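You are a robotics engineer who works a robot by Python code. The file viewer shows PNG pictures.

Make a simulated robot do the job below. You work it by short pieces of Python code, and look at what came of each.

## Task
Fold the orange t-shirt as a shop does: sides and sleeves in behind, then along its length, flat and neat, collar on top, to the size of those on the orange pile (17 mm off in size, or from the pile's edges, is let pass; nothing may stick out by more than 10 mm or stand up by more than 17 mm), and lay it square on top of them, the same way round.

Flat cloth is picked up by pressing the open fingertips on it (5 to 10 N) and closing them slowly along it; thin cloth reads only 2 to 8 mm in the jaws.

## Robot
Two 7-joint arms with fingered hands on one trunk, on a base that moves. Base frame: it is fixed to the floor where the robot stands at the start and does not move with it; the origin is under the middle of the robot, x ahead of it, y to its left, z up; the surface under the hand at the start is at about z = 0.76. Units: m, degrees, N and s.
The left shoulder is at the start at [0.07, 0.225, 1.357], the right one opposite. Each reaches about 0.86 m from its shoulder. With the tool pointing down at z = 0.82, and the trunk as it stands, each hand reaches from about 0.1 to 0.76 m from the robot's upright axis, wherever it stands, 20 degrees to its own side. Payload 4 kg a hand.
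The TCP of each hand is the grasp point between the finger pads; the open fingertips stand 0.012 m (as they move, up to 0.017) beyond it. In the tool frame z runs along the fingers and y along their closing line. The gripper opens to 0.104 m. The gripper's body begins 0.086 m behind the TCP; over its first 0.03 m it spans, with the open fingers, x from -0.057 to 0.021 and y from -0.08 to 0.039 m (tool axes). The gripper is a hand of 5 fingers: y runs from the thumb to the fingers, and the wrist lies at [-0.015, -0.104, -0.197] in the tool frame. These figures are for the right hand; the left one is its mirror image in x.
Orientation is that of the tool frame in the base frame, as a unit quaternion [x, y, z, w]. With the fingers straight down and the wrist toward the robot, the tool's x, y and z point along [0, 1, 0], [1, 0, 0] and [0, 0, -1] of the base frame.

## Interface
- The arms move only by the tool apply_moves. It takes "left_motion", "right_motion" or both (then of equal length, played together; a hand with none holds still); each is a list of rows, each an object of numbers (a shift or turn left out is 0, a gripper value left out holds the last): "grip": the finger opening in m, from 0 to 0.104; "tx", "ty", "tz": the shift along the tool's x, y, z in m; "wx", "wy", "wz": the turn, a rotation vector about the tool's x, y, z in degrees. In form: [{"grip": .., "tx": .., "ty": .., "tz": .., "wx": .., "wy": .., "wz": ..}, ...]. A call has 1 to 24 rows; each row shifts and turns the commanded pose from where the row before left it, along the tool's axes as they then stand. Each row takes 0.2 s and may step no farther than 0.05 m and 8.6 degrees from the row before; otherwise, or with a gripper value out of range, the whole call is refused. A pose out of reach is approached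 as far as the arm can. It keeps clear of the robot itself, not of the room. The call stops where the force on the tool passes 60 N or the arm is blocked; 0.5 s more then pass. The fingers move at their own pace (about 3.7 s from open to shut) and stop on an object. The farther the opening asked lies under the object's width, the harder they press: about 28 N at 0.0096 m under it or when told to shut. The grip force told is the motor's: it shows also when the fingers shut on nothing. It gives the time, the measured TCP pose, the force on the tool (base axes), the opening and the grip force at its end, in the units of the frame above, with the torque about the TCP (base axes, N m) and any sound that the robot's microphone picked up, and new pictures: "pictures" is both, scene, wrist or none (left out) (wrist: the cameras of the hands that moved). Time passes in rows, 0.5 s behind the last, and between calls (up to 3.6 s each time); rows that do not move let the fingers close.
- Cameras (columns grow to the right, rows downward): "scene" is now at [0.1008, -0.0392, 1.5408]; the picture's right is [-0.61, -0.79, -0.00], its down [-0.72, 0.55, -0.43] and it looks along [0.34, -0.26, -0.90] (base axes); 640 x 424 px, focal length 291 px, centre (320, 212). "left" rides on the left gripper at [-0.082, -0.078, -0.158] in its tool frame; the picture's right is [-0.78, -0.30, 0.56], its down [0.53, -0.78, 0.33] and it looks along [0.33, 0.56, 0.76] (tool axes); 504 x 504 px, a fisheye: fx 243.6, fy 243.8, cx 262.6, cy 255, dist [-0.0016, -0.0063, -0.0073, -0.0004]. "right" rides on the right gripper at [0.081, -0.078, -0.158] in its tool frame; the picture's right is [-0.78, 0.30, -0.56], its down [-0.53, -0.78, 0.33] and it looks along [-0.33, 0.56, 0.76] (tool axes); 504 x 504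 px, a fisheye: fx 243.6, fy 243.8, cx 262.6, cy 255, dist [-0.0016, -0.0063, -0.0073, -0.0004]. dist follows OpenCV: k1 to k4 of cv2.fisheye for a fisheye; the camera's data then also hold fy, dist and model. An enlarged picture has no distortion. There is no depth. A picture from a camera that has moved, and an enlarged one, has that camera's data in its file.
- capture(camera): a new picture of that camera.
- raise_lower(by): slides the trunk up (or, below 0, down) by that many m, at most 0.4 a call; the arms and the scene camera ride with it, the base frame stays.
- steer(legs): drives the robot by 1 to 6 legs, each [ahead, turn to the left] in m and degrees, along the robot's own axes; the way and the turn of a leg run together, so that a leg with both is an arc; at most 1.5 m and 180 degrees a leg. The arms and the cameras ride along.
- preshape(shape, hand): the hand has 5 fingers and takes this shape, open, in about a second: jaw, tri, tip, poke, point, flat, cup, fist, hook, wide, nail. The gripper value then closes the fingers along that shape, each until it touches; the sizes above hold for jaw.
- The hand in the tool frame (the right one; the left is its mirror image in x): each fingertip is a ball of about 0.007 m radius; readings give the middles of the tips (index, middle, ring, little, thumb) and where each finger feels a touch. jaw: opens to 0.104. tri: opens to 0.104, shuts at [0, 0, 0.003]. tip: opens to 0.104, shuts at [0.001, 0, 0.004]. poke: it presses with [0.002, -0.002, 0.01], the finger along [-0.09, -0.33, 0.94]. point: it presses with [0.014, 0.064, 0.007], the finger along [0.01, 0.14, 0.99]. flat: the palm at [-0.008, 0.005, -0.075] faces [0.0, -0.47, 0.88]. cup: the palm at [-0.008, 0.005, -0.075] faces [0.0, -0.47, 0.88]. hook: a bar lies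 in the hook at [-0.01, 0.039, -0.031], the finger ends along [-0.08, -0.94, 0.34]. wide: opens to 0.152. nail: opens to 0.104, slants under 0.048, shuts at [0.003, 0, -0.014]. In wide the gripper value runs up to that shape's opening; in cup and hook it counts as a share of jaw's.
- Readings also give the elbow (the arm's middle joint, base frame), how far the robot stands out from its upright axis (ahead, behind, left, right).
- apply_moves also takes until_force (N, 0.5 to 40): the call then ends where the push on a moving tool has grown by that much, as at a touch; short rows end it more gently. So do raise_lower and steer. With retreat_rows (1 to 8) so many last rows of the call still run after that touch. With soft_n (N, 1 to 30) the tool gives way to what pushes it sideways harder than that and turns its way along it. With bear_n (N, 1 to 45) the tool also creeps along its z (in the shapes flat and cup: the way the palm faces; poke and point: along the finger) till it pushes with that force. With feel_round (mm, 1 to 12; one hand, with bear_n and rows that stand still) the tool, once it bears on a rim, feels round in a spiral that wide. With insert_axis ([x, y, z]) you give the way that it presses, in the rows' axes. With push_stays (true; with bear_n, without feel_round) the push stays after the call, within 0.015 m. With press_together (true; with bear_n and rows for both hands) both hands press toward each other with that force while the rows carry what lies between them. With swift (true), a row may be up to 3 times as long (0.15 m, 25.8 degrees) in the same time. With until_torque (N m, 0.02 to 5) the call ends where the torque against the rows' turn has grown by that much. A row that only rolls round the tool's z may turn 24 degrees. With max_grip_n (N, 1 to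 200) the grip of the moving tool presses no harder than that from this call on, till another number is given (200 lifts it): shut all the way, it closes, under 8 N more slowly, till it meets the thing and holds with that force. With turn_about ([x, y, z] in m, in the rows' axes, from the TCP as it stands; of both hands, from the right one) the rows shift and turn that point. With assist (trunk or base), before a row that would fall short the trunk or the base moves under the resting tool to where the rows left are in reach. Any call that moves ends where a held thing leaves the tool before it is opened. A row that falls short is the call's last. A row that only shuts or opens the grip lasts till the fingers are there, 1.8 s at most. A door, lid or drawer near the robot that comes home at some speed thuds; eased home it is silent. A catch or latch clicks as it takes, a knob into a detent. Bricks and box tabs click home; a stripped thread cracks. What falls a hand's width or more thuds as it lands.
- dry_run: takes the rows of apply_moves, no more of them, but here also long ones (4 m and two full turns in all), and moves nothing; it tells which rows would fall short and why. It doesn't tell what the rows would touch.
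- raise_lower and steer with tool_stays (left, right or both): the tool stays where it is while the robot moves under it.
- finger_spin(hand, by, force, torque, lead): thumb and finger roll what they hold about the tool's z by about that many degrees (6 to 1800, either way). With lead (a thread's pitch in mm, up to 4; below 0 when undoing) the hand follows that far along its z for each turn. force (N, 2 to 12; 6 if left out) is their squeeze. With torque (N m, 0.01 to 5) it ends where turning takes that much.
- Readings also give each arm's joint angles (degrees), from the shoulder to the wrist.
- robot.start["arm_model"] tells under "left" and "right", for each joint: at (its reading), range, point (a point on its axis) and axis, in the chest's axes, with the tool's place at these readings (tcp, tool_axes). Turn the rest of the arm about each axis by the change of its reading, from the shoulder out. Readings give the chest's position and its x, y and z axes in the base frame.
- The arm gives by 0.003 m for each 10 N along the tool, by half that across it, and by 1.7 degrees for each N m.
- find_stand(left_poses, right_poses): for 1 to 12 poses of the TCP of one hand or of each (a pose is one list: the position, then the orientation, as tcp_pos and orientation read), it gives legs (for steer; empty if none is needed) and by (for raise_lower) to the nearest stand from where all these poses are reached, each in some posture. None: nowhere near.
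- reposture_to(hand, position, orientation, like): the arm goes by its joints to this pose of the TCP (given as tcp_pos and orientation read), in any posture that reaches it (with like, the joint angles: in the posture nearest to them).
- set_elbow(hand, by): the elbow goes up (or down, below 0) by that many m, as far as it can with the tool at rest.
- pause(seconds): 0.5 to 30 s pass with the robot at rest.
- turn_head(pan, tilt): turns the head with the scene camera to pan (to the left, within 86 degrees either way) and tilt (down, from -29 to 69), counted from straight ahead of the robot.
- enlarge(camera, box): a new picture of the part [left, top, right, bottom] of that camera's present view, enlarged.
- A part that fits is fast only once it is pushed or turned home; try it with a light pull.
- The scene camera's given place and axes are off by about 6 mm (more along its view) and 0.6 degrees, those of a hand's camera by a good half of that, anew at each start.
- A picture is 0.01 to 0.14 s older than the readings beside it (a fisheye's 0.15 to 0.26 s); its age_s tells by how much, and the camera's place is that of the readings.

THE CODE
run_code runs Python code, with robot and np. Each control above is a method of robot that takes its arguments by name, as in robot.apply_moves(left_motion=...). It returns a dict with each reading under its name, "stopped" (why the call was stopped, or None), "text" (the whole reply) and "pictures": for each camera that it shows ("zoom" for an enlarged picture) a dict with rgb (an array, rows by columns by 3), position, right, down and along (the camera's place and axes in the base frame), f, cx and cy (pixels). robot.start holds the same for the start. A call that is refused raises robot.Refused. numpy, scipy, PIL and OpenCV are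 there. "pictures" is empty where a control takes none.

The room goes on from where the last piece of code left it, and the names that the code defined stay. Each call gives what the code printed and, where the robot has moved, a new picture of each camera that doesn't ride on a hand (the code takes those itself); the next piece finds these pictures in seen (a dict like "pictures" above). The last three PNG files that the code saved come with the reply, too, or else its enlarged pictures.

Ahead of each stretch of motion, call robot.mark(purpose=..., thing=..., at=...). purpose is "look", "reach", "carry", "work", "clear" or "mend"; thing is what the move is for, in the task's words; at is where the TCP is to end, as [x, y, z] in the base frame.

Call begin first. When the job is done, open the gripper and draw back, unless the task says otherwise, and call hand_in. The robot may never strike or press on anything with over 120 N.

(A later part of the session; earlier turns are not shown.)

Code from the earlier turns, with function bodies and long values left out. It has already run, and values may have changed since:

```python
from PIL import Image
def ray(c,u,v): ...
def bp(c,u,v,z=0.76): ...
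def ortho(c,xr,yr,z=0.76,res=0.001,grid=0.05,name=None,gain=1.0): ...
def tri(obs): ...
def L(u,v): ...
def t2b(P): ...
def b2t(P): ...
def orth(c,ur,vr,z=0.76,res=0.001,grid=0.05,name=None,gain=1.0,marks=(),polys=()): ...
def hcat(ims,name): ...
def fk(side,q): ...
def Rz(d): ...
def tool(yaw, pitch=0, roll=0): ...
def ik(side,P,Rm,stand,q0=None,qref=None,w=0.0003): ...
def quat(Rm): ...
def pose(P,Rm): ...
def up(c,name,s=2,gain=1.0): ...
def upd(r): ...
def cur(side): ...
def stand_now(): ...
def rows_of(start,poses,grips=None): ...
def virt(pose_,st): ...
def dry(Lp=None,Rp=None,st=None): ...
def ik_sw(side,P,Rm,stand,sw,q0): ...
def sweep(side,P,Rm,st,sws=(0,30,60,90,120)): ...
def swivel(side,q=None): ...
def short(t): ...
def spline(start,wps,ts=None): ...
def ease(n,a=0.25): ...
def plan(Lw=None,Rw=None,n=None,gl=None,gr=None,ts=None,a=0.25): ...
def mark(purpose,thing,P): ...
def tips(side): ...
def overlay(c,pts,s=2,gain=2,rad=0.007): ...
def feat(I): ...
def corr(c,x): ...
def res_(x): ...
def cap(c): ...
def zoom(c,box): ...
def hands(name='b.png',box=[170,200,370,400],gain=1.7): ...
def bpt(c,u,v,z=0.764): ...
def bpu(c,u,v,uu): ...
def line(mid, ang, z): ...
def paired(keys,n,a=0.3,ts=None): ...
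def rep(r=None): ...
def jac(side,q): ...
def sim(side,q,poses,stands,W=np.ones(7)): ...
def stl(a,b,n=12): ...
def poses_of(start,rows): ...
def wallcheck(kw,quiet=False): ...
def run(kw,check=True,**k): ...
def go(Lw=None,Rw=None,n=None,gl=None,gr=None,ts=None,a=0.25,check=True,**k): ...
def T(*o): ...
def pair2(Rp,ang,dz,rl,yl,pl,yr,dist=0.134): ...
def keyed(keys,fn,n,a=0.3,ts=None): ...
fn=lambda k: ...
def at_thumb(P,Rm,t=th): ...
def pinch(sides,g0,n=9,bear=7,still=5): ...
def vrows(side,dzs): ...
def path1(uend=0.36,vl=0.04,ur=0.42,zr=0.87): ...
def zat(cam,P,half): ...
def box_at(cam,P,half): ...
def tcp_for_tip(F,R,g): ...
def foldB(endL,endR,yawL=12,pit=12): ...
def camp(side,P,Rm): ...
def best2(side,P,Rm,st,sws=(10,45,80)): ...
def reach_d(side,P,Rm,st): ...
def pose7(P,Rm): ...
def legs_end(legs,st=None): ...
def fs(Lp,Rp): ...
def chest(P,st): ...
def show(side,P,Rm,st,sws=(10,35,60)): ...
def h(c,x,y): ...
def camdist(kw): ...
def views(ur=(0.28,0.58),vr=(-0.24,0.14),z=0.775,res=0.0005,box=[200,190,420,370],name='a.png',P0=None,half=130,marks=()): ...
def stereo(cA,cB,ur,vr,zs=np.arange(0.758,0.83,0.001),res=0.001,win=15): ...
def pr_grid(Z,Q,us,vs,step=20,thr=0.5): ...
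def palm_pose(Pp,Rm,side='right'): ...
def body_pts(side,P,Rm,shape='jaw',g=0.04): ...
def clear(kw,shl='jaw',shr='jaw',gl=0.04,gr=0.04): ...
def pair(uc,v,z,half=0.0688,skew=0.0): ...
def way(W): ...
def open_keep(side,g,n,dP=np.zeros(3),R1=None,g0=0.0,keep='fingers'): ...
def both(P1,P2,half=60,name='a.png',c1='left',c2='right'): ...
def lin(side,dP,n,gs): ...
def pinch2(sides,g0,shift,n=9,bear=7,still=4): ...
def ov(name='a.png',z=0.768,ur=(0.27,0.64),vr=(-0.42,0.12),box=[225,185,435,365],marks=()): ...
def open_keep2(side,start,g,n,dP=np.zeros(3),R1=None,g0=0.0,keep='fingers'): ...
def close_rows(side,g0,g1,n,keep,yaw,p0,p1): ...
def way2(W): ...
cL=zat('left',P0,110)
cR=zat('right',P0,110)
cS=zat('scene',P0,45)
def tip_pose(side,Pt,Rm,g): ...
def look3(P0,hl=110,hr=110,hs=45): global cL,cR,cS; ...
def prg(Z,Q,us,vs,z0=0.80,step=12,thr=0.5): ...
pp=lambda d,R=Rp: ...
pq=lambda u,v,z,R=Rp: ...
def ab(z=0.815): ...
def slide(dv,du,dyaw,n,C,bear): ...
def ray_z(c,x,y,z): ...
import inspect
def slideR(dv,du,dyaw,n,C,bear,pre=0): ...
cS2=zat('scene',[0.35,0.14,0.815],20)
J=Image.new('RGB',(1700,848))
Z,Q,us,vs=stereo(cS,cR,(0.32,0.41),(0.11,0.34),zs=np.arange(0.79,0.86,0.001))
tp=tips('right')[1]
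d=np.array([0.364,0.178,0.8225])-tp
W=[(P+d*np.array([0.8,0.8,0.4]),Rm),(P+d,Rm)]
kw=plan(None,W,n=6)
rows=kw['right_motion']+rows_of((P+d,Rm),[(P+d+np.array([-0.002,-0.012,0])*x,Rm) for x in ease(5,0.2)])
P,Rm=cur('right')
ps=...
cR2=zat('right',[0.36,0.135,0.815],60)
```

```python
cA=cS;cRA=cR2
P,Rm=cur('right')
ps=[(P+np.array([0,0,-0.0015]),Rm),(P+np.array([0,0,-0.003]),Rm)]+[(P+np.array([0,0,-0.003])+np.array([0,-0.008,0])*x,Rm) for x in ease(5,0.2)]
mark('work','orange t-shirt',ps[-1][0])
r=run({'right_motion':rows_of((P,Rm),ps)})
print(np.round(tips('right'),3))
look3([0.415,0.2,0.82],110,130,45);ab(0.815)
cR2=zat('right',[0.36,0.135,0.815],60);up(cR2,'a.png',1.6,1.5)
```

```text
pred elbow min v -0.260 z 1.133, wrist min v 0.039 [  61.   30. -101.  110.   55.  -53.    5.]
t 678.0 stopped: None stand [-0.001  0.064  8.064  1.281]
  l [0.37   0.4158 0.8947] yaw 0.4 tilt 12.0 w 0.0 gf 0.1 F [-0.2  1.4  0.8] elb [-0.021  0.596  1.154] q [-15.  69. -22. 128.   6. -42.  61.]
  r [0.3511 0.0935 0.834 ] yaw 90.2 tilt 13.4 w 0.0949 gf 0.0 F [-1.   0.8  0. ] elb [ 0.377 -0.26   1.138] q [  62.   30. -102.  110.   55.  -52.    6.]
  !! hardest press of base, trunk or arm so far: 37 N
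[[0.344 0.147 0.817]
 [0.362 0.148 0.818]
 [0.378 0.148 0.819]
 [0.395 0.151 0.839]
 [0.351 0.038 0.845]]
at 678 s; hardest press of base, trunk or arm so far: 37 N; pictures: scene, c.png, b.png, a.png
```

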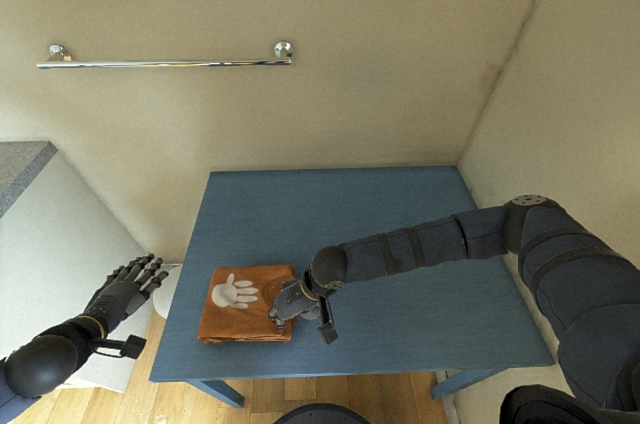

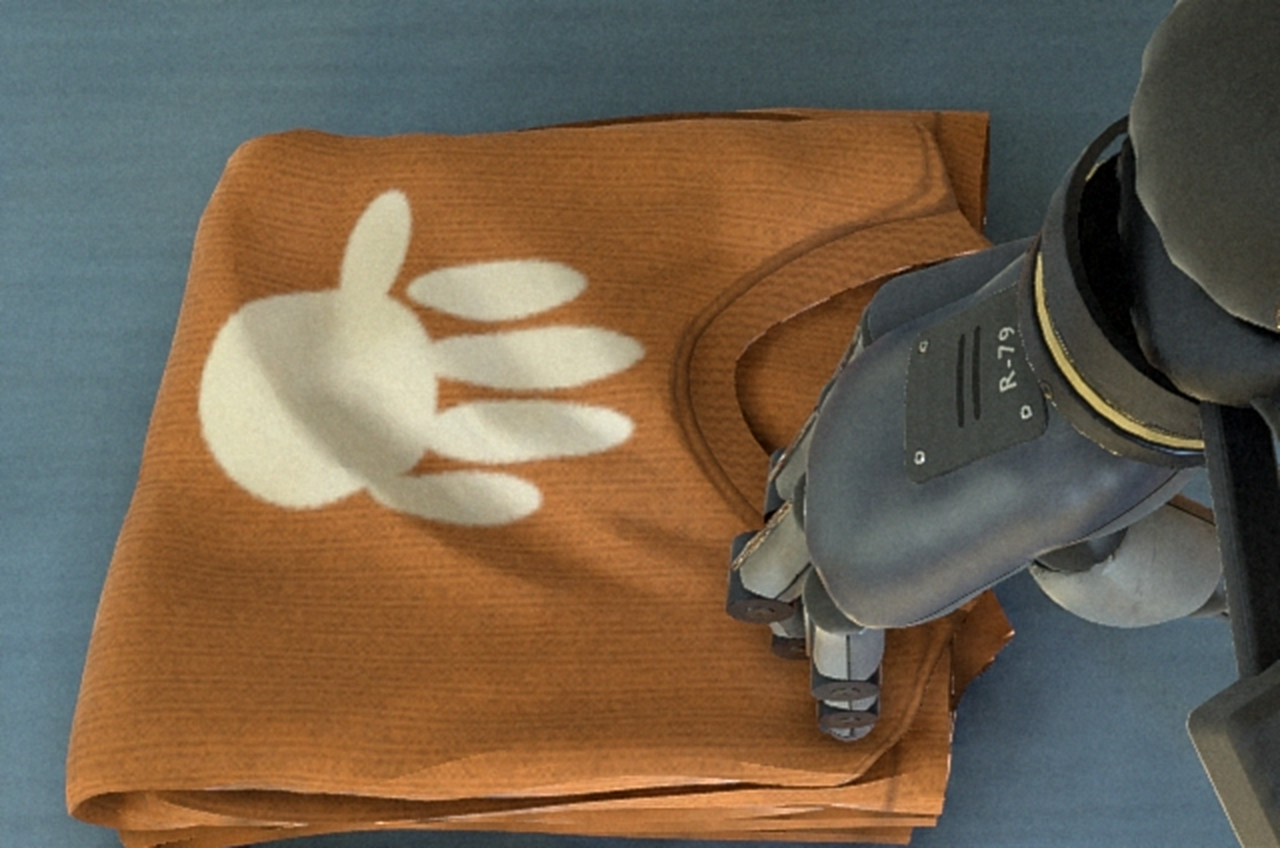

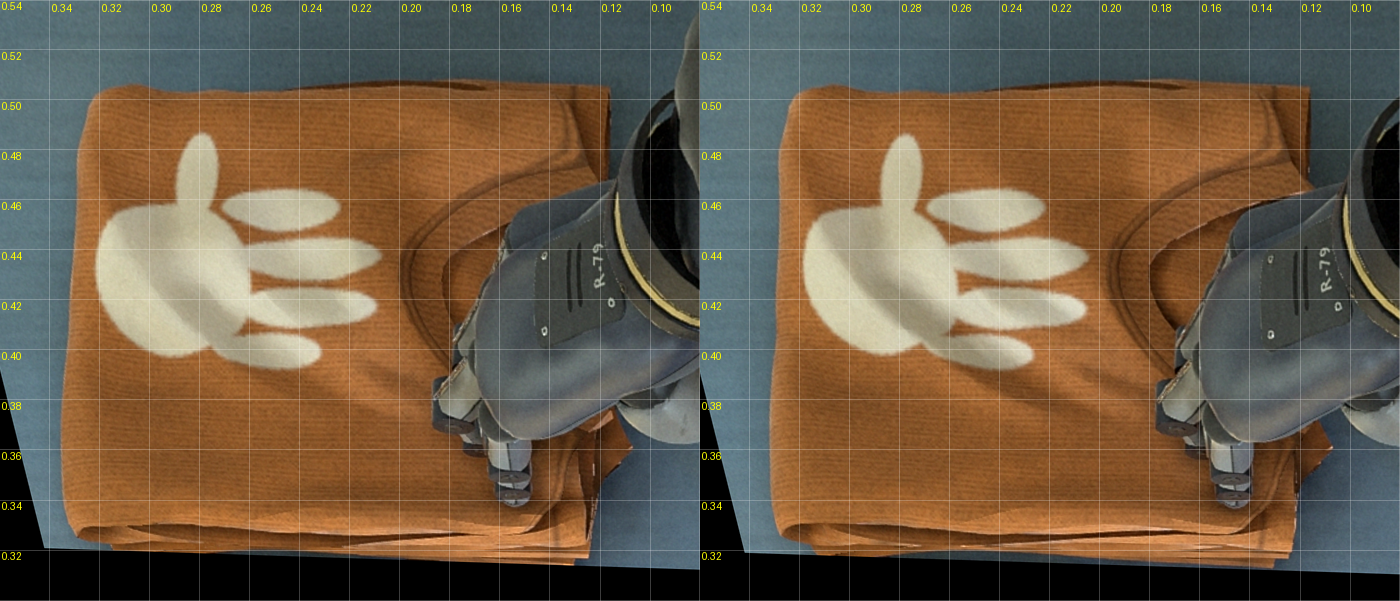

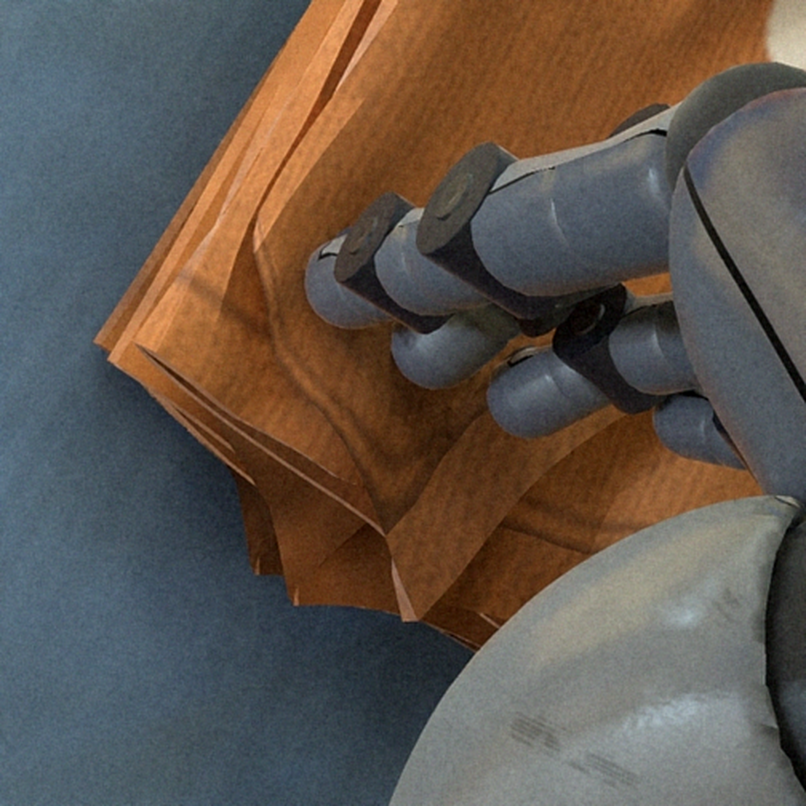

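```python
cA=cS
P,Rm=cur('right');tp=tips('right')[1]
d=np.array([0.478,0.168,0.85])-tp
W=[(P+np.array([0.001,0,0.014]),Rm),(P+np.array([0.02,0.003,0.034]),Rm),(P+d+np.array([-0.04,-0.004,0.005]),Rm),(P+d,Rm)]
mark('work','orange t-shirt',P+d)
r=go(None,W,n=9)
print(np.round(tips('right'),3))
look3([0.415,0.2,0.82],110,130,45);ab(0.815)
cR2=zat('right',[0.38,0.15,0.815],75);up(cR2,'a.png',1.8,1.4)
```

```text
pred elbow min v -0.262 z 1.141, wrist min v 0.038 [ 69.  25. -97.  91.  77. -52. -16.]
t 680.2 stopped: None stand [-0.001  0.064  8.064  1.282]
  l [0.3699 0.4159 0.8942] yaw 0.4 tilt 12.0 w 0.0 gf 0.0 F [-0.2  2.1  0.7] elb [-0.021  0.595  1.154] q [-15.  68. -22. 128.   6. -42.  61.]
  r [0.4673 0.114  0.866 ] yaw 90.2 tilt 13.6 w 0.0946 gf 0.0 F [-1.5 -1.1 -0.8] elb [ 0.401 -0.228  1.168] q [ 69.  25. -96.  90.  77. -53. -16.]
  !! hardest press of base, trunk or arm so far: 37 N
[[0.46  0.167 0.849]
 [0.478 0.168 0.849]
 [0.494 0.168 0.851]
 [0.511 0.172 0.87 ]
 [0.468 0.059 0.878]]
at 680 s; hardest press of base, trunk or arm so far: 37 N; pictures: scene, c.png, b.png, a.png
```

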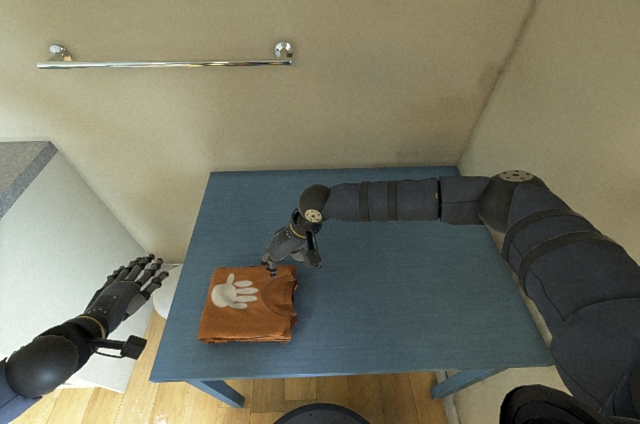

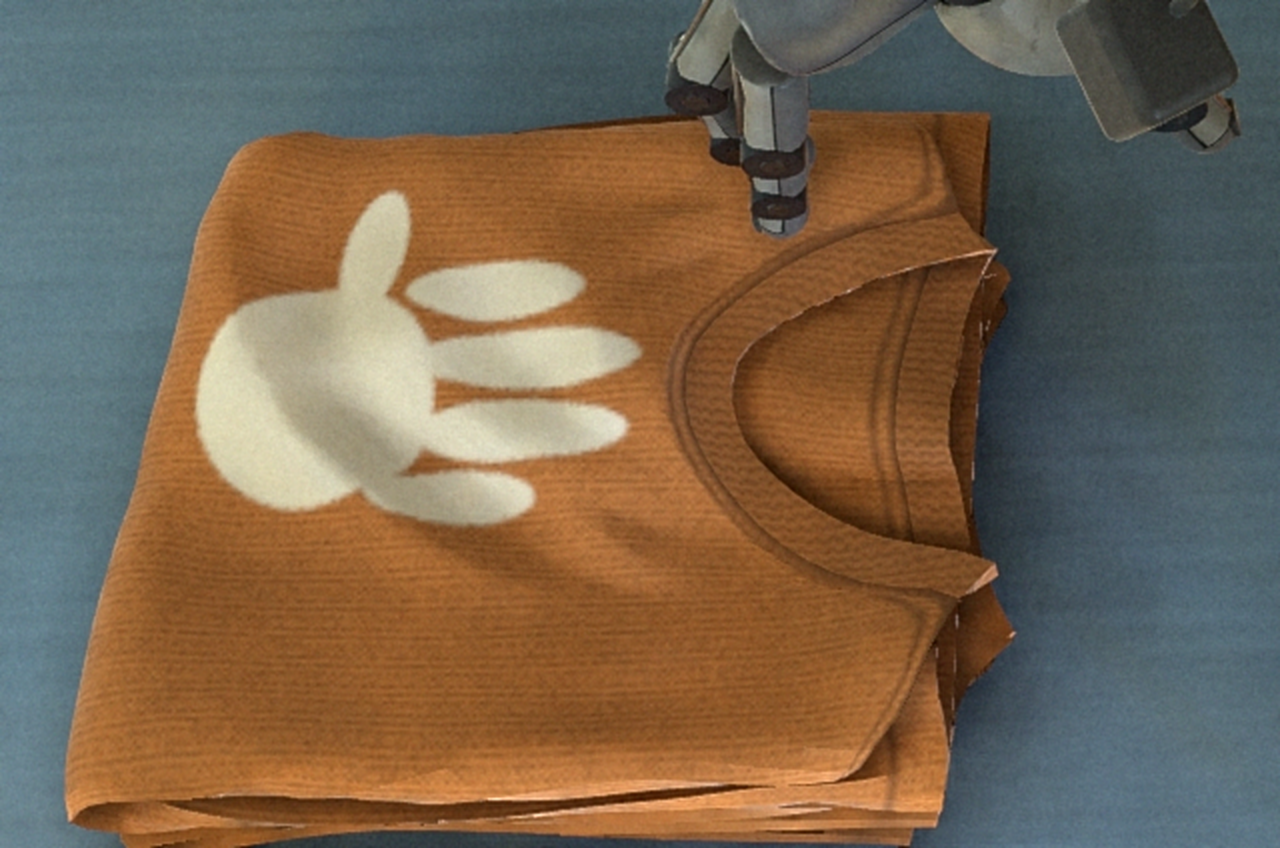

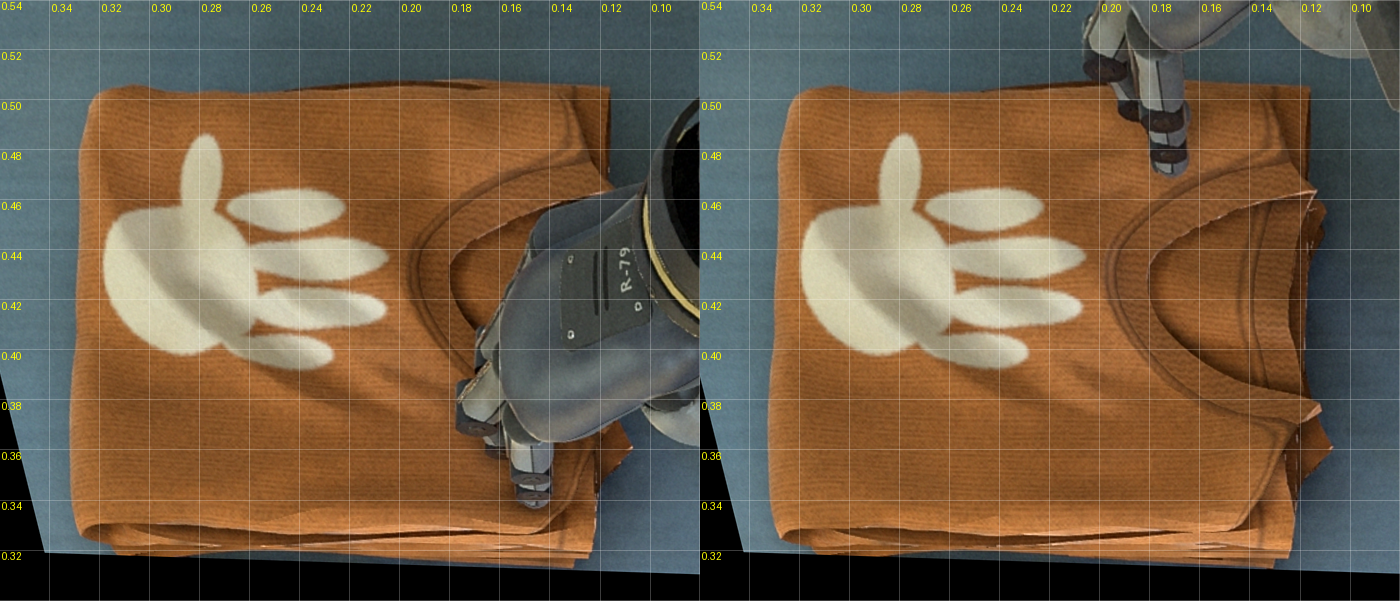

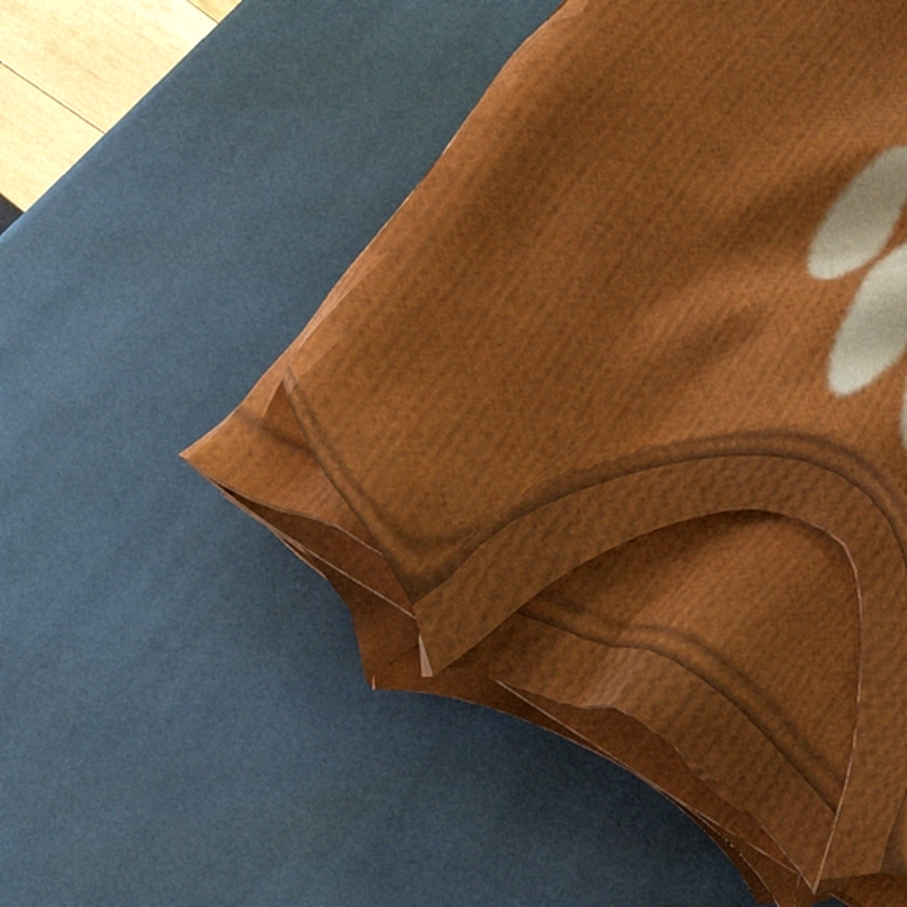

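```python
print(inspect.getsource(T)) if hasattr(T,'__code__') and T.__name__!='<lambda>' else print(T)
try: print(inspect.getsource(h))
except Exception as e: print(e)
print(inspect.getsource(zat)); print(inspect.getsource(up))
print(cS['rgb'].shape,cR2['rgb'].shape,cR['rgb'].shape)
Z,Q,us,vs=stereo(cS,cR,(0.32,0.51),(0.10,0.34),zs=np.arange(0.795,0.85,0.001));prg(Z,Q,us,vs,step=10,thr=0.6)
orth(cR,(0.30,0.54),(0.08,0.36),z=0.815,res=0.0004,grid=0.02,gain=1.4,name='b.png')
up(cL,'a.png',1.8,1.2)
```

```text
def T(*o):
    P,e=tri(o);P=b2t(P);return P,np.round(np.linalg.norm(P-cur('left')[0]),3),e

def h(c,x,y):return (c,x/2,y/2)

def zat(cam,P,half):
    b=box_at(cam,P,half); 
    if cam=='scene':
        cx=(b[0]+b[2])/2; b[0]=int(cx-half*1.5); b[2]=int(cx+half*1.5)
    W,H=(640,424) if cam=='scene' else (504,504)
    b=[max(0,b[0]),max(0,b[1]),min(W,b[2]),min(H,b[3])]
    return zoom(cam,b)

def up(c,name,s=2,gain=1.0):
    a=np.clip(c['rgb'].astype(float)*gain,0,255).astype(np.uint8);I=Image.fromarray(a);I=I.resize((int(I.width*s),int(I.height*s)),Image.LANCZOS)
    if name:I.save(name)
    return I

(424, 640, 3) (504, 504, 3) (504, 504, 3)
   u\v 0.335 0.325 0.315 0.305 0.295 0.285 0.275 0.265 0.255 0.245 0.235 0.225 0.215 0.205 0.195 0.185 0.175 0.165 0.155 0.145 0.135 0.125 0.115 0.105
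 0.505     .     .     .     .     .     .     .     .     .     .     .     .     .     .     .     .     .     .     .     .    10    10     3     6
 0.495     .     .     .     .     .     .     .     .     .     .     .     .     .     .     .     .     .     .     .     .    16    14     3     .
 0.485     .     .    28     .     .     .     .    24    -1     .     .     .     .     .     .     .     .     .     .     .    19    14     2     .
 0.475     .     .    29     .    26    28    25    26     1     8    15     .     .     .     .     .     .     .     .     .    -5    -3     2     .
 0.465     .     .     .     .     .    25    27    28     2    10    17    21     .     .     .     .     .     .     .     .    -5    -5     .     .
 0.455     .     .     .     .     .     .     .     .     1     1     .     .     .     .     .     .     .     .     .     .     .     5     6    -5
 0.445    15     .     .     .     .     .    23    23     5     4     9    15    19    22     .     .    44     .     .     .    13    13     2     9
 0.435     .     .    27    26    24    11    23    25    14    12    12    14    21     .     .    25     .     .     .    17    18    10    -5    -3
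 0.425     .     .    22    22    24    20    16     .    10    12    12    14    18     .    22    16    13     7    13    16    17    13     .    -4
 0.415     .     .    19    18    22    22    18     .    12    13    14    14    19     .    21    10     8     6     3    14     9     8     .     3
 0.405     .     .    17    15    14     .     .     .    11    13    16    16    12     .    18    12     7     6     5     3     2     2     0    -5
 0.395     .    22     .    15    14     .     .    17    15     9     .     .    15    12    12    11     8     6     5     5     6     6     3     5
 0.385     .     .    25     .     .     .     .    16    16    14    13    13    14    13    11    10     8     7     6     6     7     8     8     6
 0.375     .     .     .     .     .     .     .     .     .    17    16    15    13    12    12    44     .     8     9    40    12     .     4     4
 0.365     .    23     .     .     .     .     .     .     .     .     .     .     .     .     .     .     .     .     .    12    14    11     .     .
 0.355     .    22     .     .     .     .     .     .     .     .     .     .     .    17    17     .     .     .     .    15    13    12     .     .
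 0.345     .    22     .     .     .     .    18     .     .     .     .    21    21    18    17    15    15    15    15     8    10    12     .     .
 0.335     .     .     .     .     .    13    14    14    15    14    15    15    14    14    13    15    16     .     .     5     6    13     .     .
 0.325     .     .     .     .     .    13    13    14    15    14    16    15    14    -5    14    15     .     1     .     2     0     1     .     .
at 680 s; hardest press of base, trunk or arm so far: 37 N; pictures: b.png, a.png
```

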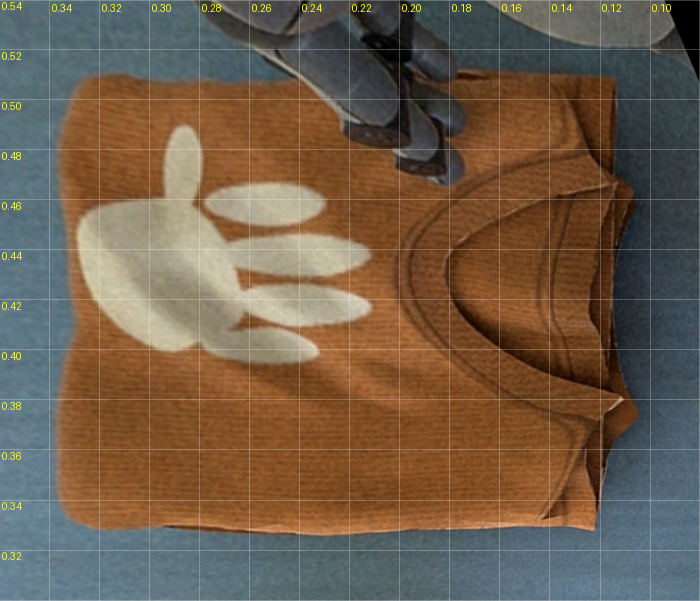

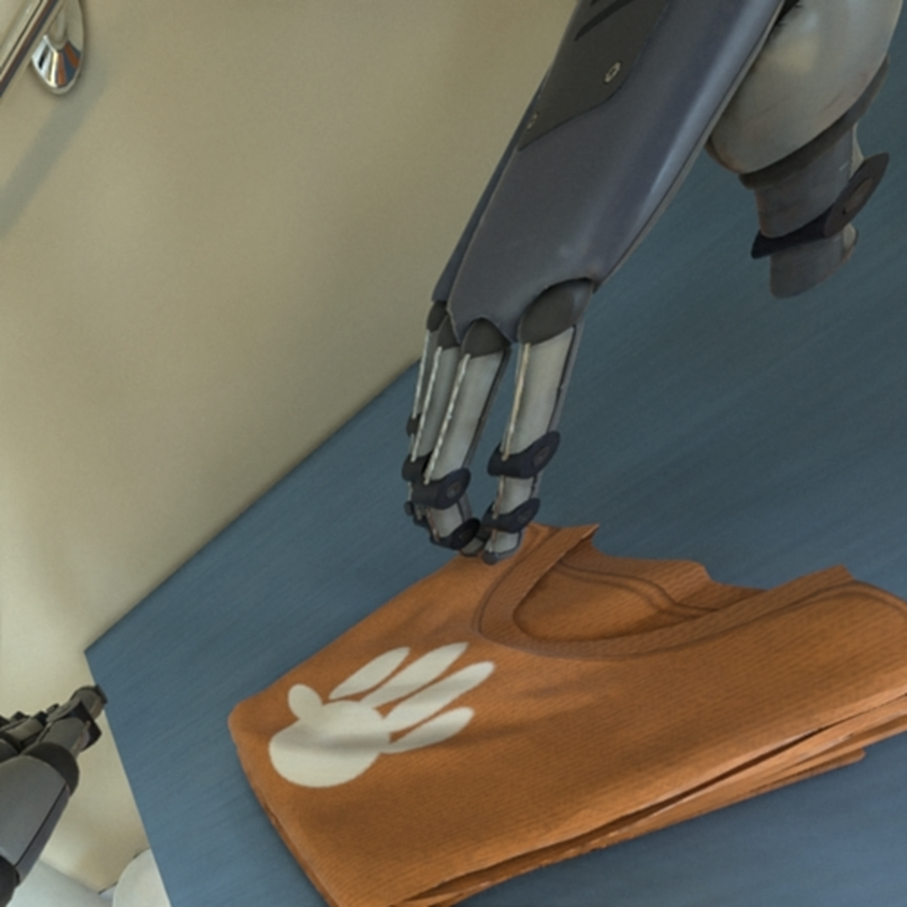

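```python
cA=cS
P,Rm=cur('right');tp=tips('right')[1]
d=np.array([0.479,0.168,0.8195])-tp
ps=[(P+d*x,Rm) for x in ease(4,0.25)]+[(P+d+np.array([0,-0.011,0])*x,Rm) for x in ease(5,0.2)]
mark('work','orange t-shirt',ps[-1][0])
r=run({'right_motion':rows_of((P,Rm),ps)})
print(np.round(tips('right'),3))
look3([0.415,0.2,0.82],110,130,45);ab(0.815)
cR2=zat('right',[0.45,0.14,0.815],75);up(cR2,'a.png',1.8,1.4)
```

```text
pred elbow min v -0.231 z 1.153, wrist min v 0.048 [ 66.  25. -98.  88.  76. -50. -19.]
t 682.3 stopped: None stand [-0.001  0.064  8.064  1.282]
  l [0.37   0.4159 0.8944] yaw 0.4 tilt 12.0 w 0.0 gf 0.1 F [-0.1  2.3  0.7] elb [-0.021  0.595  1.154] q [-15.  69. -22. 128.   6. -42.  61.]
  r [0.4675 0.1026 0.8371] yaw 90.2 tilt 13.5 w 0.0949 gf 0.0 F [ 0.7  0.9 -0.1] elb [ 0.393 -0.233  1.153] q [ 66.  25. -97.  88.  76. -50. -18.]
  !! hardest press of base, trunk or arm so far: 37 N
[[0.461 0.156 0.82 ]
 [0.478 0.157 0.82 ]
 [0.494 0.157 0.822]
 [0.511 0.16  0.842]
 [0.468 0.048 0.849]]
at 682 s; hardest press of base, trunk or arm so far: 37 N; pictures: scene, c.png, b.png, a.png
```

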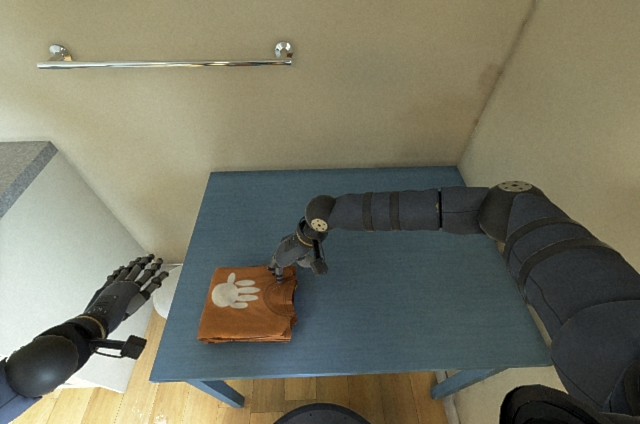

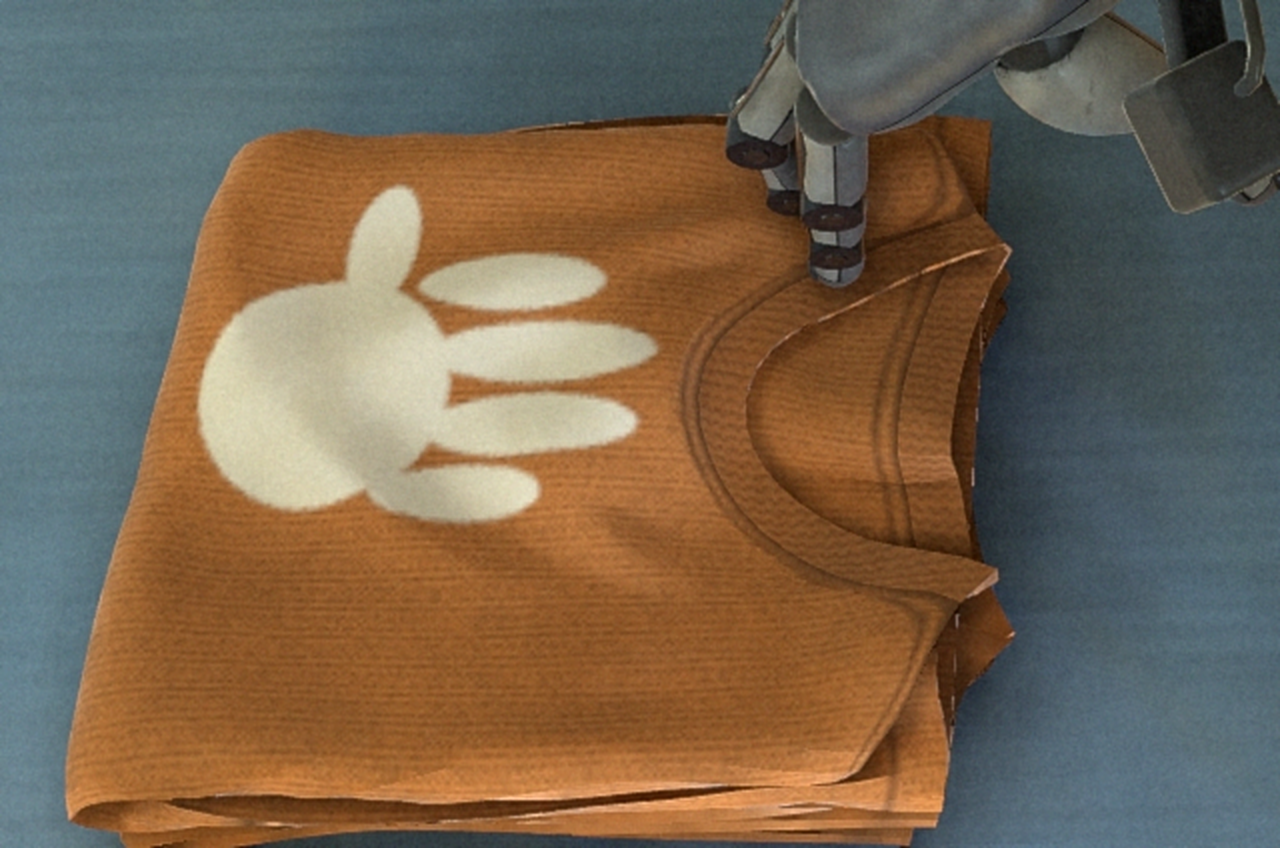

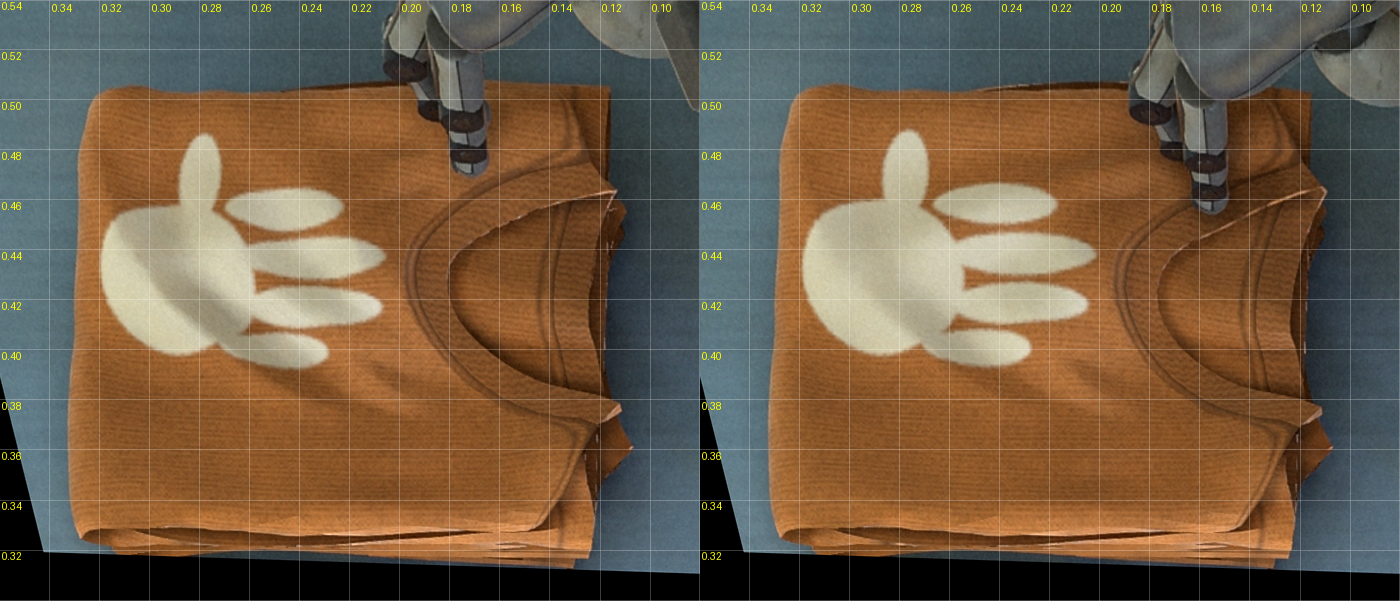

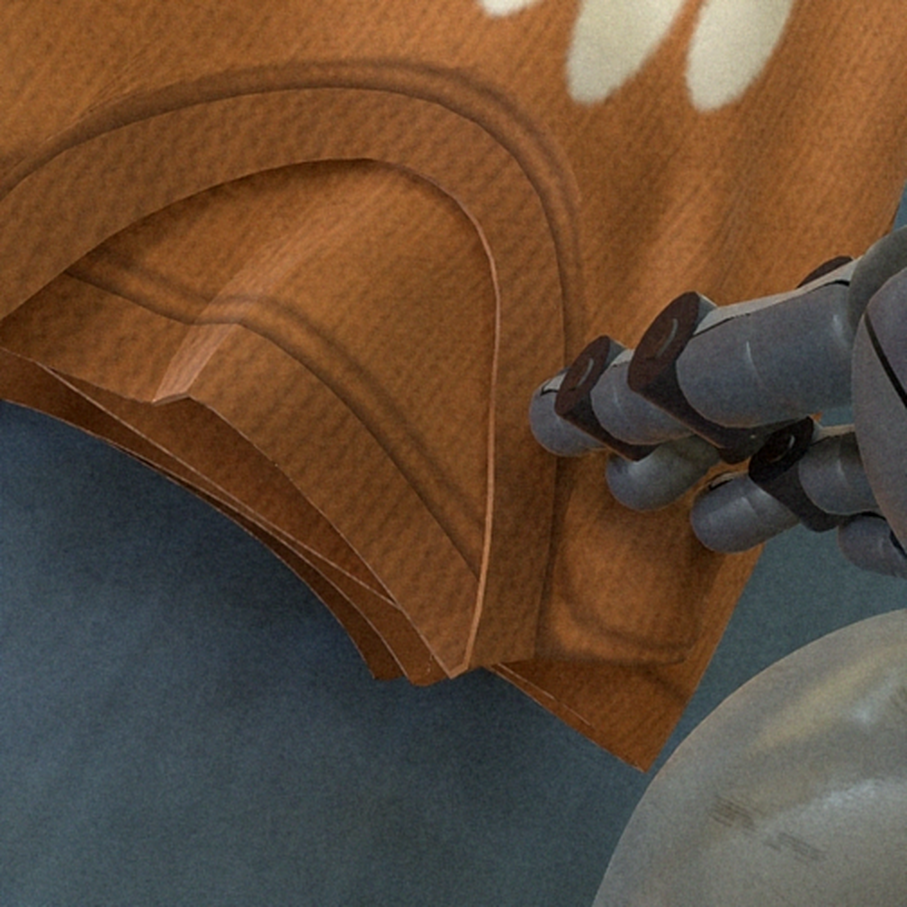

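```python
cA=cS
P,Rm=cur('right')
d=np.array([0,0,-0.0025])
ps=[(P+d,Rm)]+[(P+d+np.array([0.002,-0.007,0])*x,Rm) for x in ease(4,0.2)]
mark('work','orange t-shirt',ps[-1][0])
r=run({'right_motion':rows_of((P,Rm),ps)})
print(np.round(tips('right'),3))
look3([0.415,0.2,0.82],110,130,45);ab(0.815)
cR2=zat('right',[0.45,0.14,0.815],75);up(cR2,'a.png',1.8,1.4)
```

```text
pred elbow min v -0.237 z 1.152, wrist min v 0.040 [ 65.  26. -97.  88.  76. -50. -20.]
t 683.5 stopped: None stand [-0.001  0.064  8.064  1.282]
  l [0.3699 0.4159 0.8944] yaw 0.4 tilt 12.0 w 0.0 gf 0.2 F [0.  2.2 0.7] elb [-0.021  0.595  1.154] q [-15.  69. -22. 128.   6. -42.  61.]
  r [0.4692 0.0967 0.8348] yaw 90.3 tilt 13.3 w 0.0944 gf 0.0 F [-1.7  2.   1.2] elb [ 0.391 -0.237  1.153] q [ 65.  26. -97.  88.  76. -50. -20.]
  !! hardest press of base, trunk or arm so far: 37 N
[[0.462 0.15  0.818]
 [0.48  0.151 0.818]
 [0.496 0.152 0.821]
 [0.513 0.155 0.84 ]
 [0.47  0.042 0.846]]
at 684 s; hardest press of base, trunk or arm so far: 37 N; pictures: scene, c.png, b.png, a.png
```

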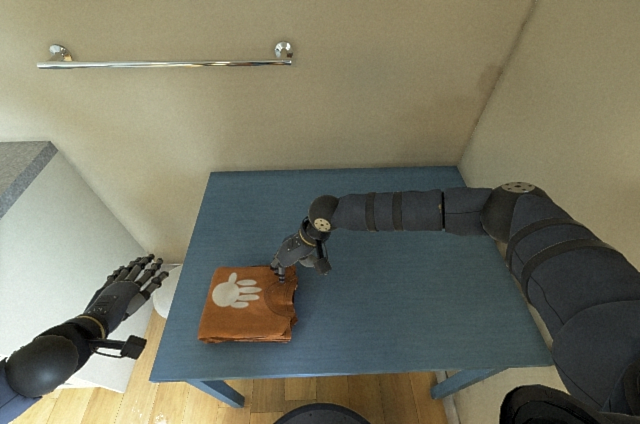

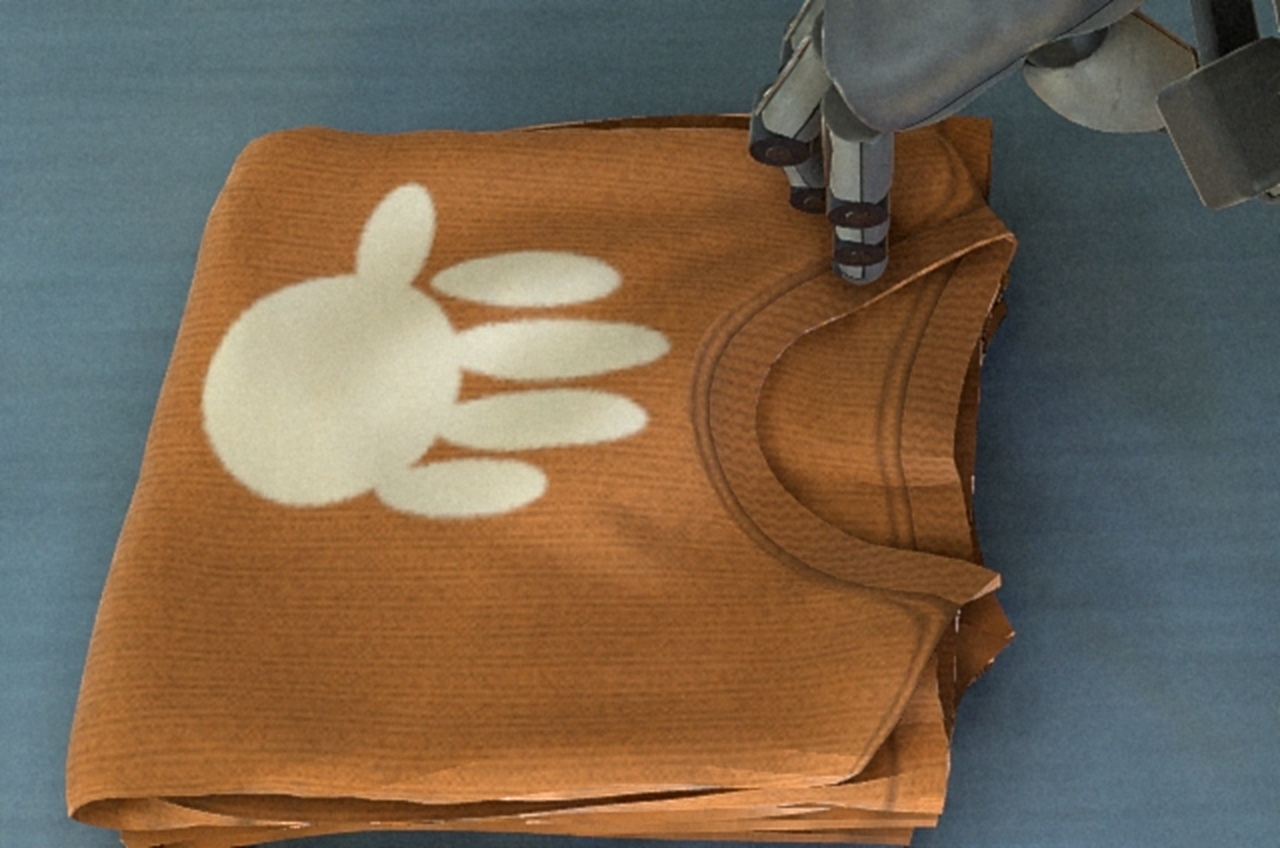

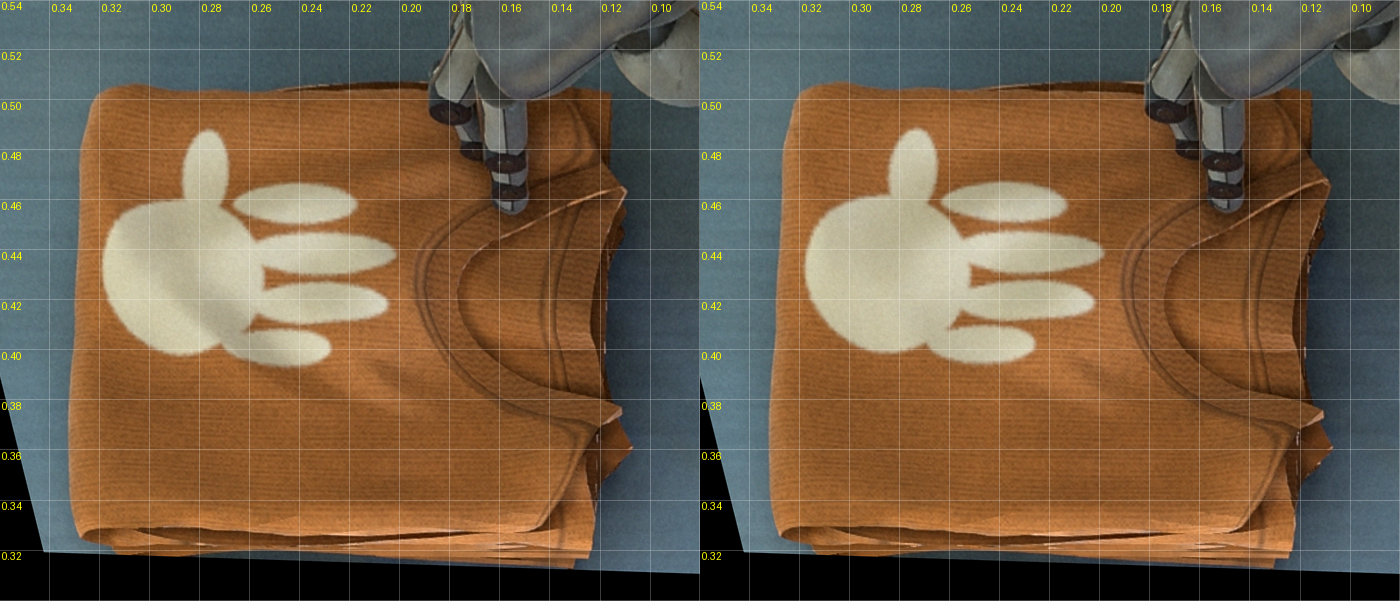

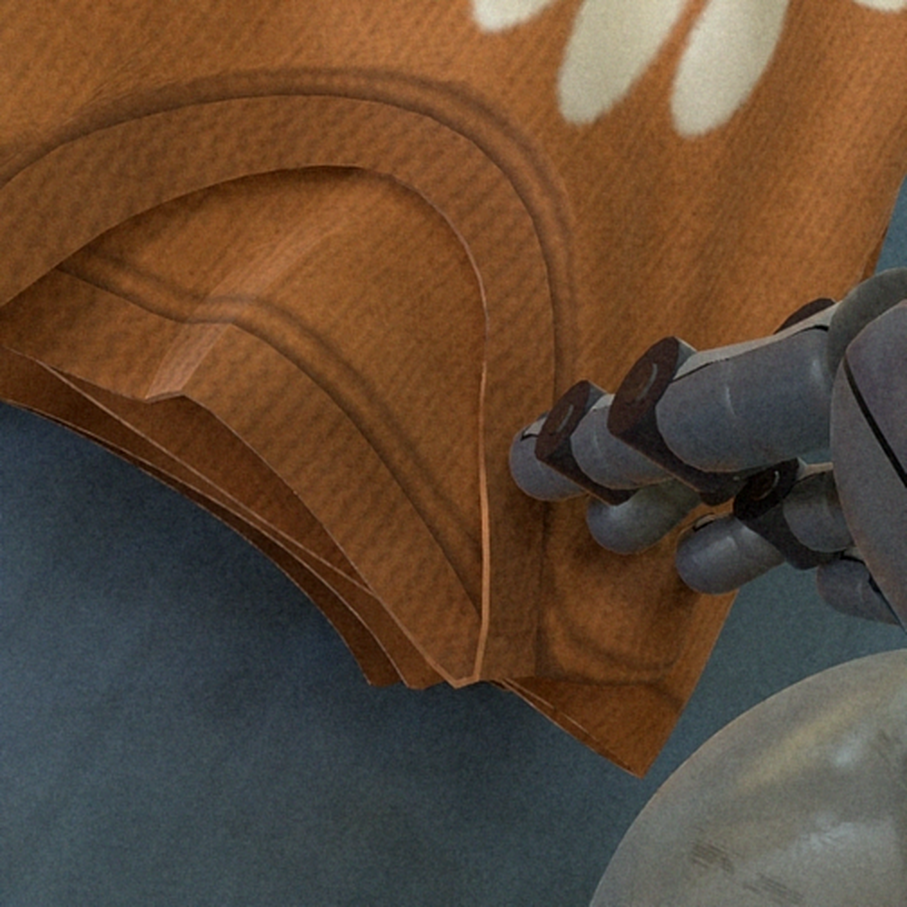

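```python
cA=cS
P,Rm=cur('right');PL,RL=cur('left')
Rw=[(P+np.array([0.0,0,0.018]),Rm),(P+np.array([0.02,-0.015,0.05]),tool(89,-10)),(np.array([0.52,0.05,0.90]),tool(86,-6)),(np.array([0.535,0.042,0.90]),tool(85,-4))]
e=pq(0.386,0.305,0.862)
Lw=[(PL+(e[0]-PL)*np.array([0.15,0.1,0.05]),tool(0,15)),(PL+(e[0]-PL)*np.array([0.6,0.55,0.4]),tool(0,23)),(PL+(e[0]-PL)*np.array([0.95,0.92,0.8]),tool(0,28.5)),e]
kw=plan(Lw,Rw,n=11)
print(np.round(e[0],3),clear(kw,'flat','jaw',0.04,0.095))
pl=poses_of(cur('left'),kw['left_motion'])
for Pp,Rr in pl:
    A,ra=body_pts('left',Pp,Rr,'flat',0.04);i=np.argmin(A[:,2]-ra);print(np.round(A[i],3),round(A[i,2]-ra[i],3))
mark('work','orange t-shirt',e[0])
r=run(kw)
look3([0.415,0.22,0.82],100,80,45)
```

```text
[0.418 0.297 0.794] [0.189 0.176 0.157 0.141 0.132 0.128 0.129 0.135 0.144 0.152 0.155]
[0.471 0.425 0.932] 0.924
[0.474 0.416 0.932] 0.924
[0.415 0.405 0.949] 0.919
[0.418 0.389 0.94 ] 0.91
[0.422 0.373 0.93 ] 0.9
[0.425 0.357 0.919] 0.889
[0.429 0.342 0.907] 0.877
[0.432 0.328 0.894] 0.864
[0.434 0.318 0.88 ] 0.85
[0.435 0.313 0.87 ] 0.84
[0.435 0.312 0.867] 0.837
  pred elbow min v -0.300 z 1.154, wrist min v -0.049 [ 68.  38. -89.  88.  91. -48. -34.]
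t 686.6 stopped: None stand [-0.     0.064  8.064  1.281]
  l [0.4179 0.2966 0.7938] yaw -0.4 tilt 29.2 w 0.0 gf 0.1 F [-1.3  2.8  0.2] elb [-0.049  0.426  0.99 ] q [-16.  27. -26. 107. -40. -26.  62.]
  r [0.5357 0.0413 0.8994] yaw 84.9 tilt 4.1 w 0.0946 gf 0.1 F [-0.9 -0.  -0.3] elb [ 0.376 -0.301  1.179] q [ 68.  38. -89.  88.  90. -48. -33.]
  !! hardest press of base, trunk or arm so far: 37 N
at 687 s; hardest press of base, trunk or arm so far: 37 N; pictures: scene, a.png, c.png
```

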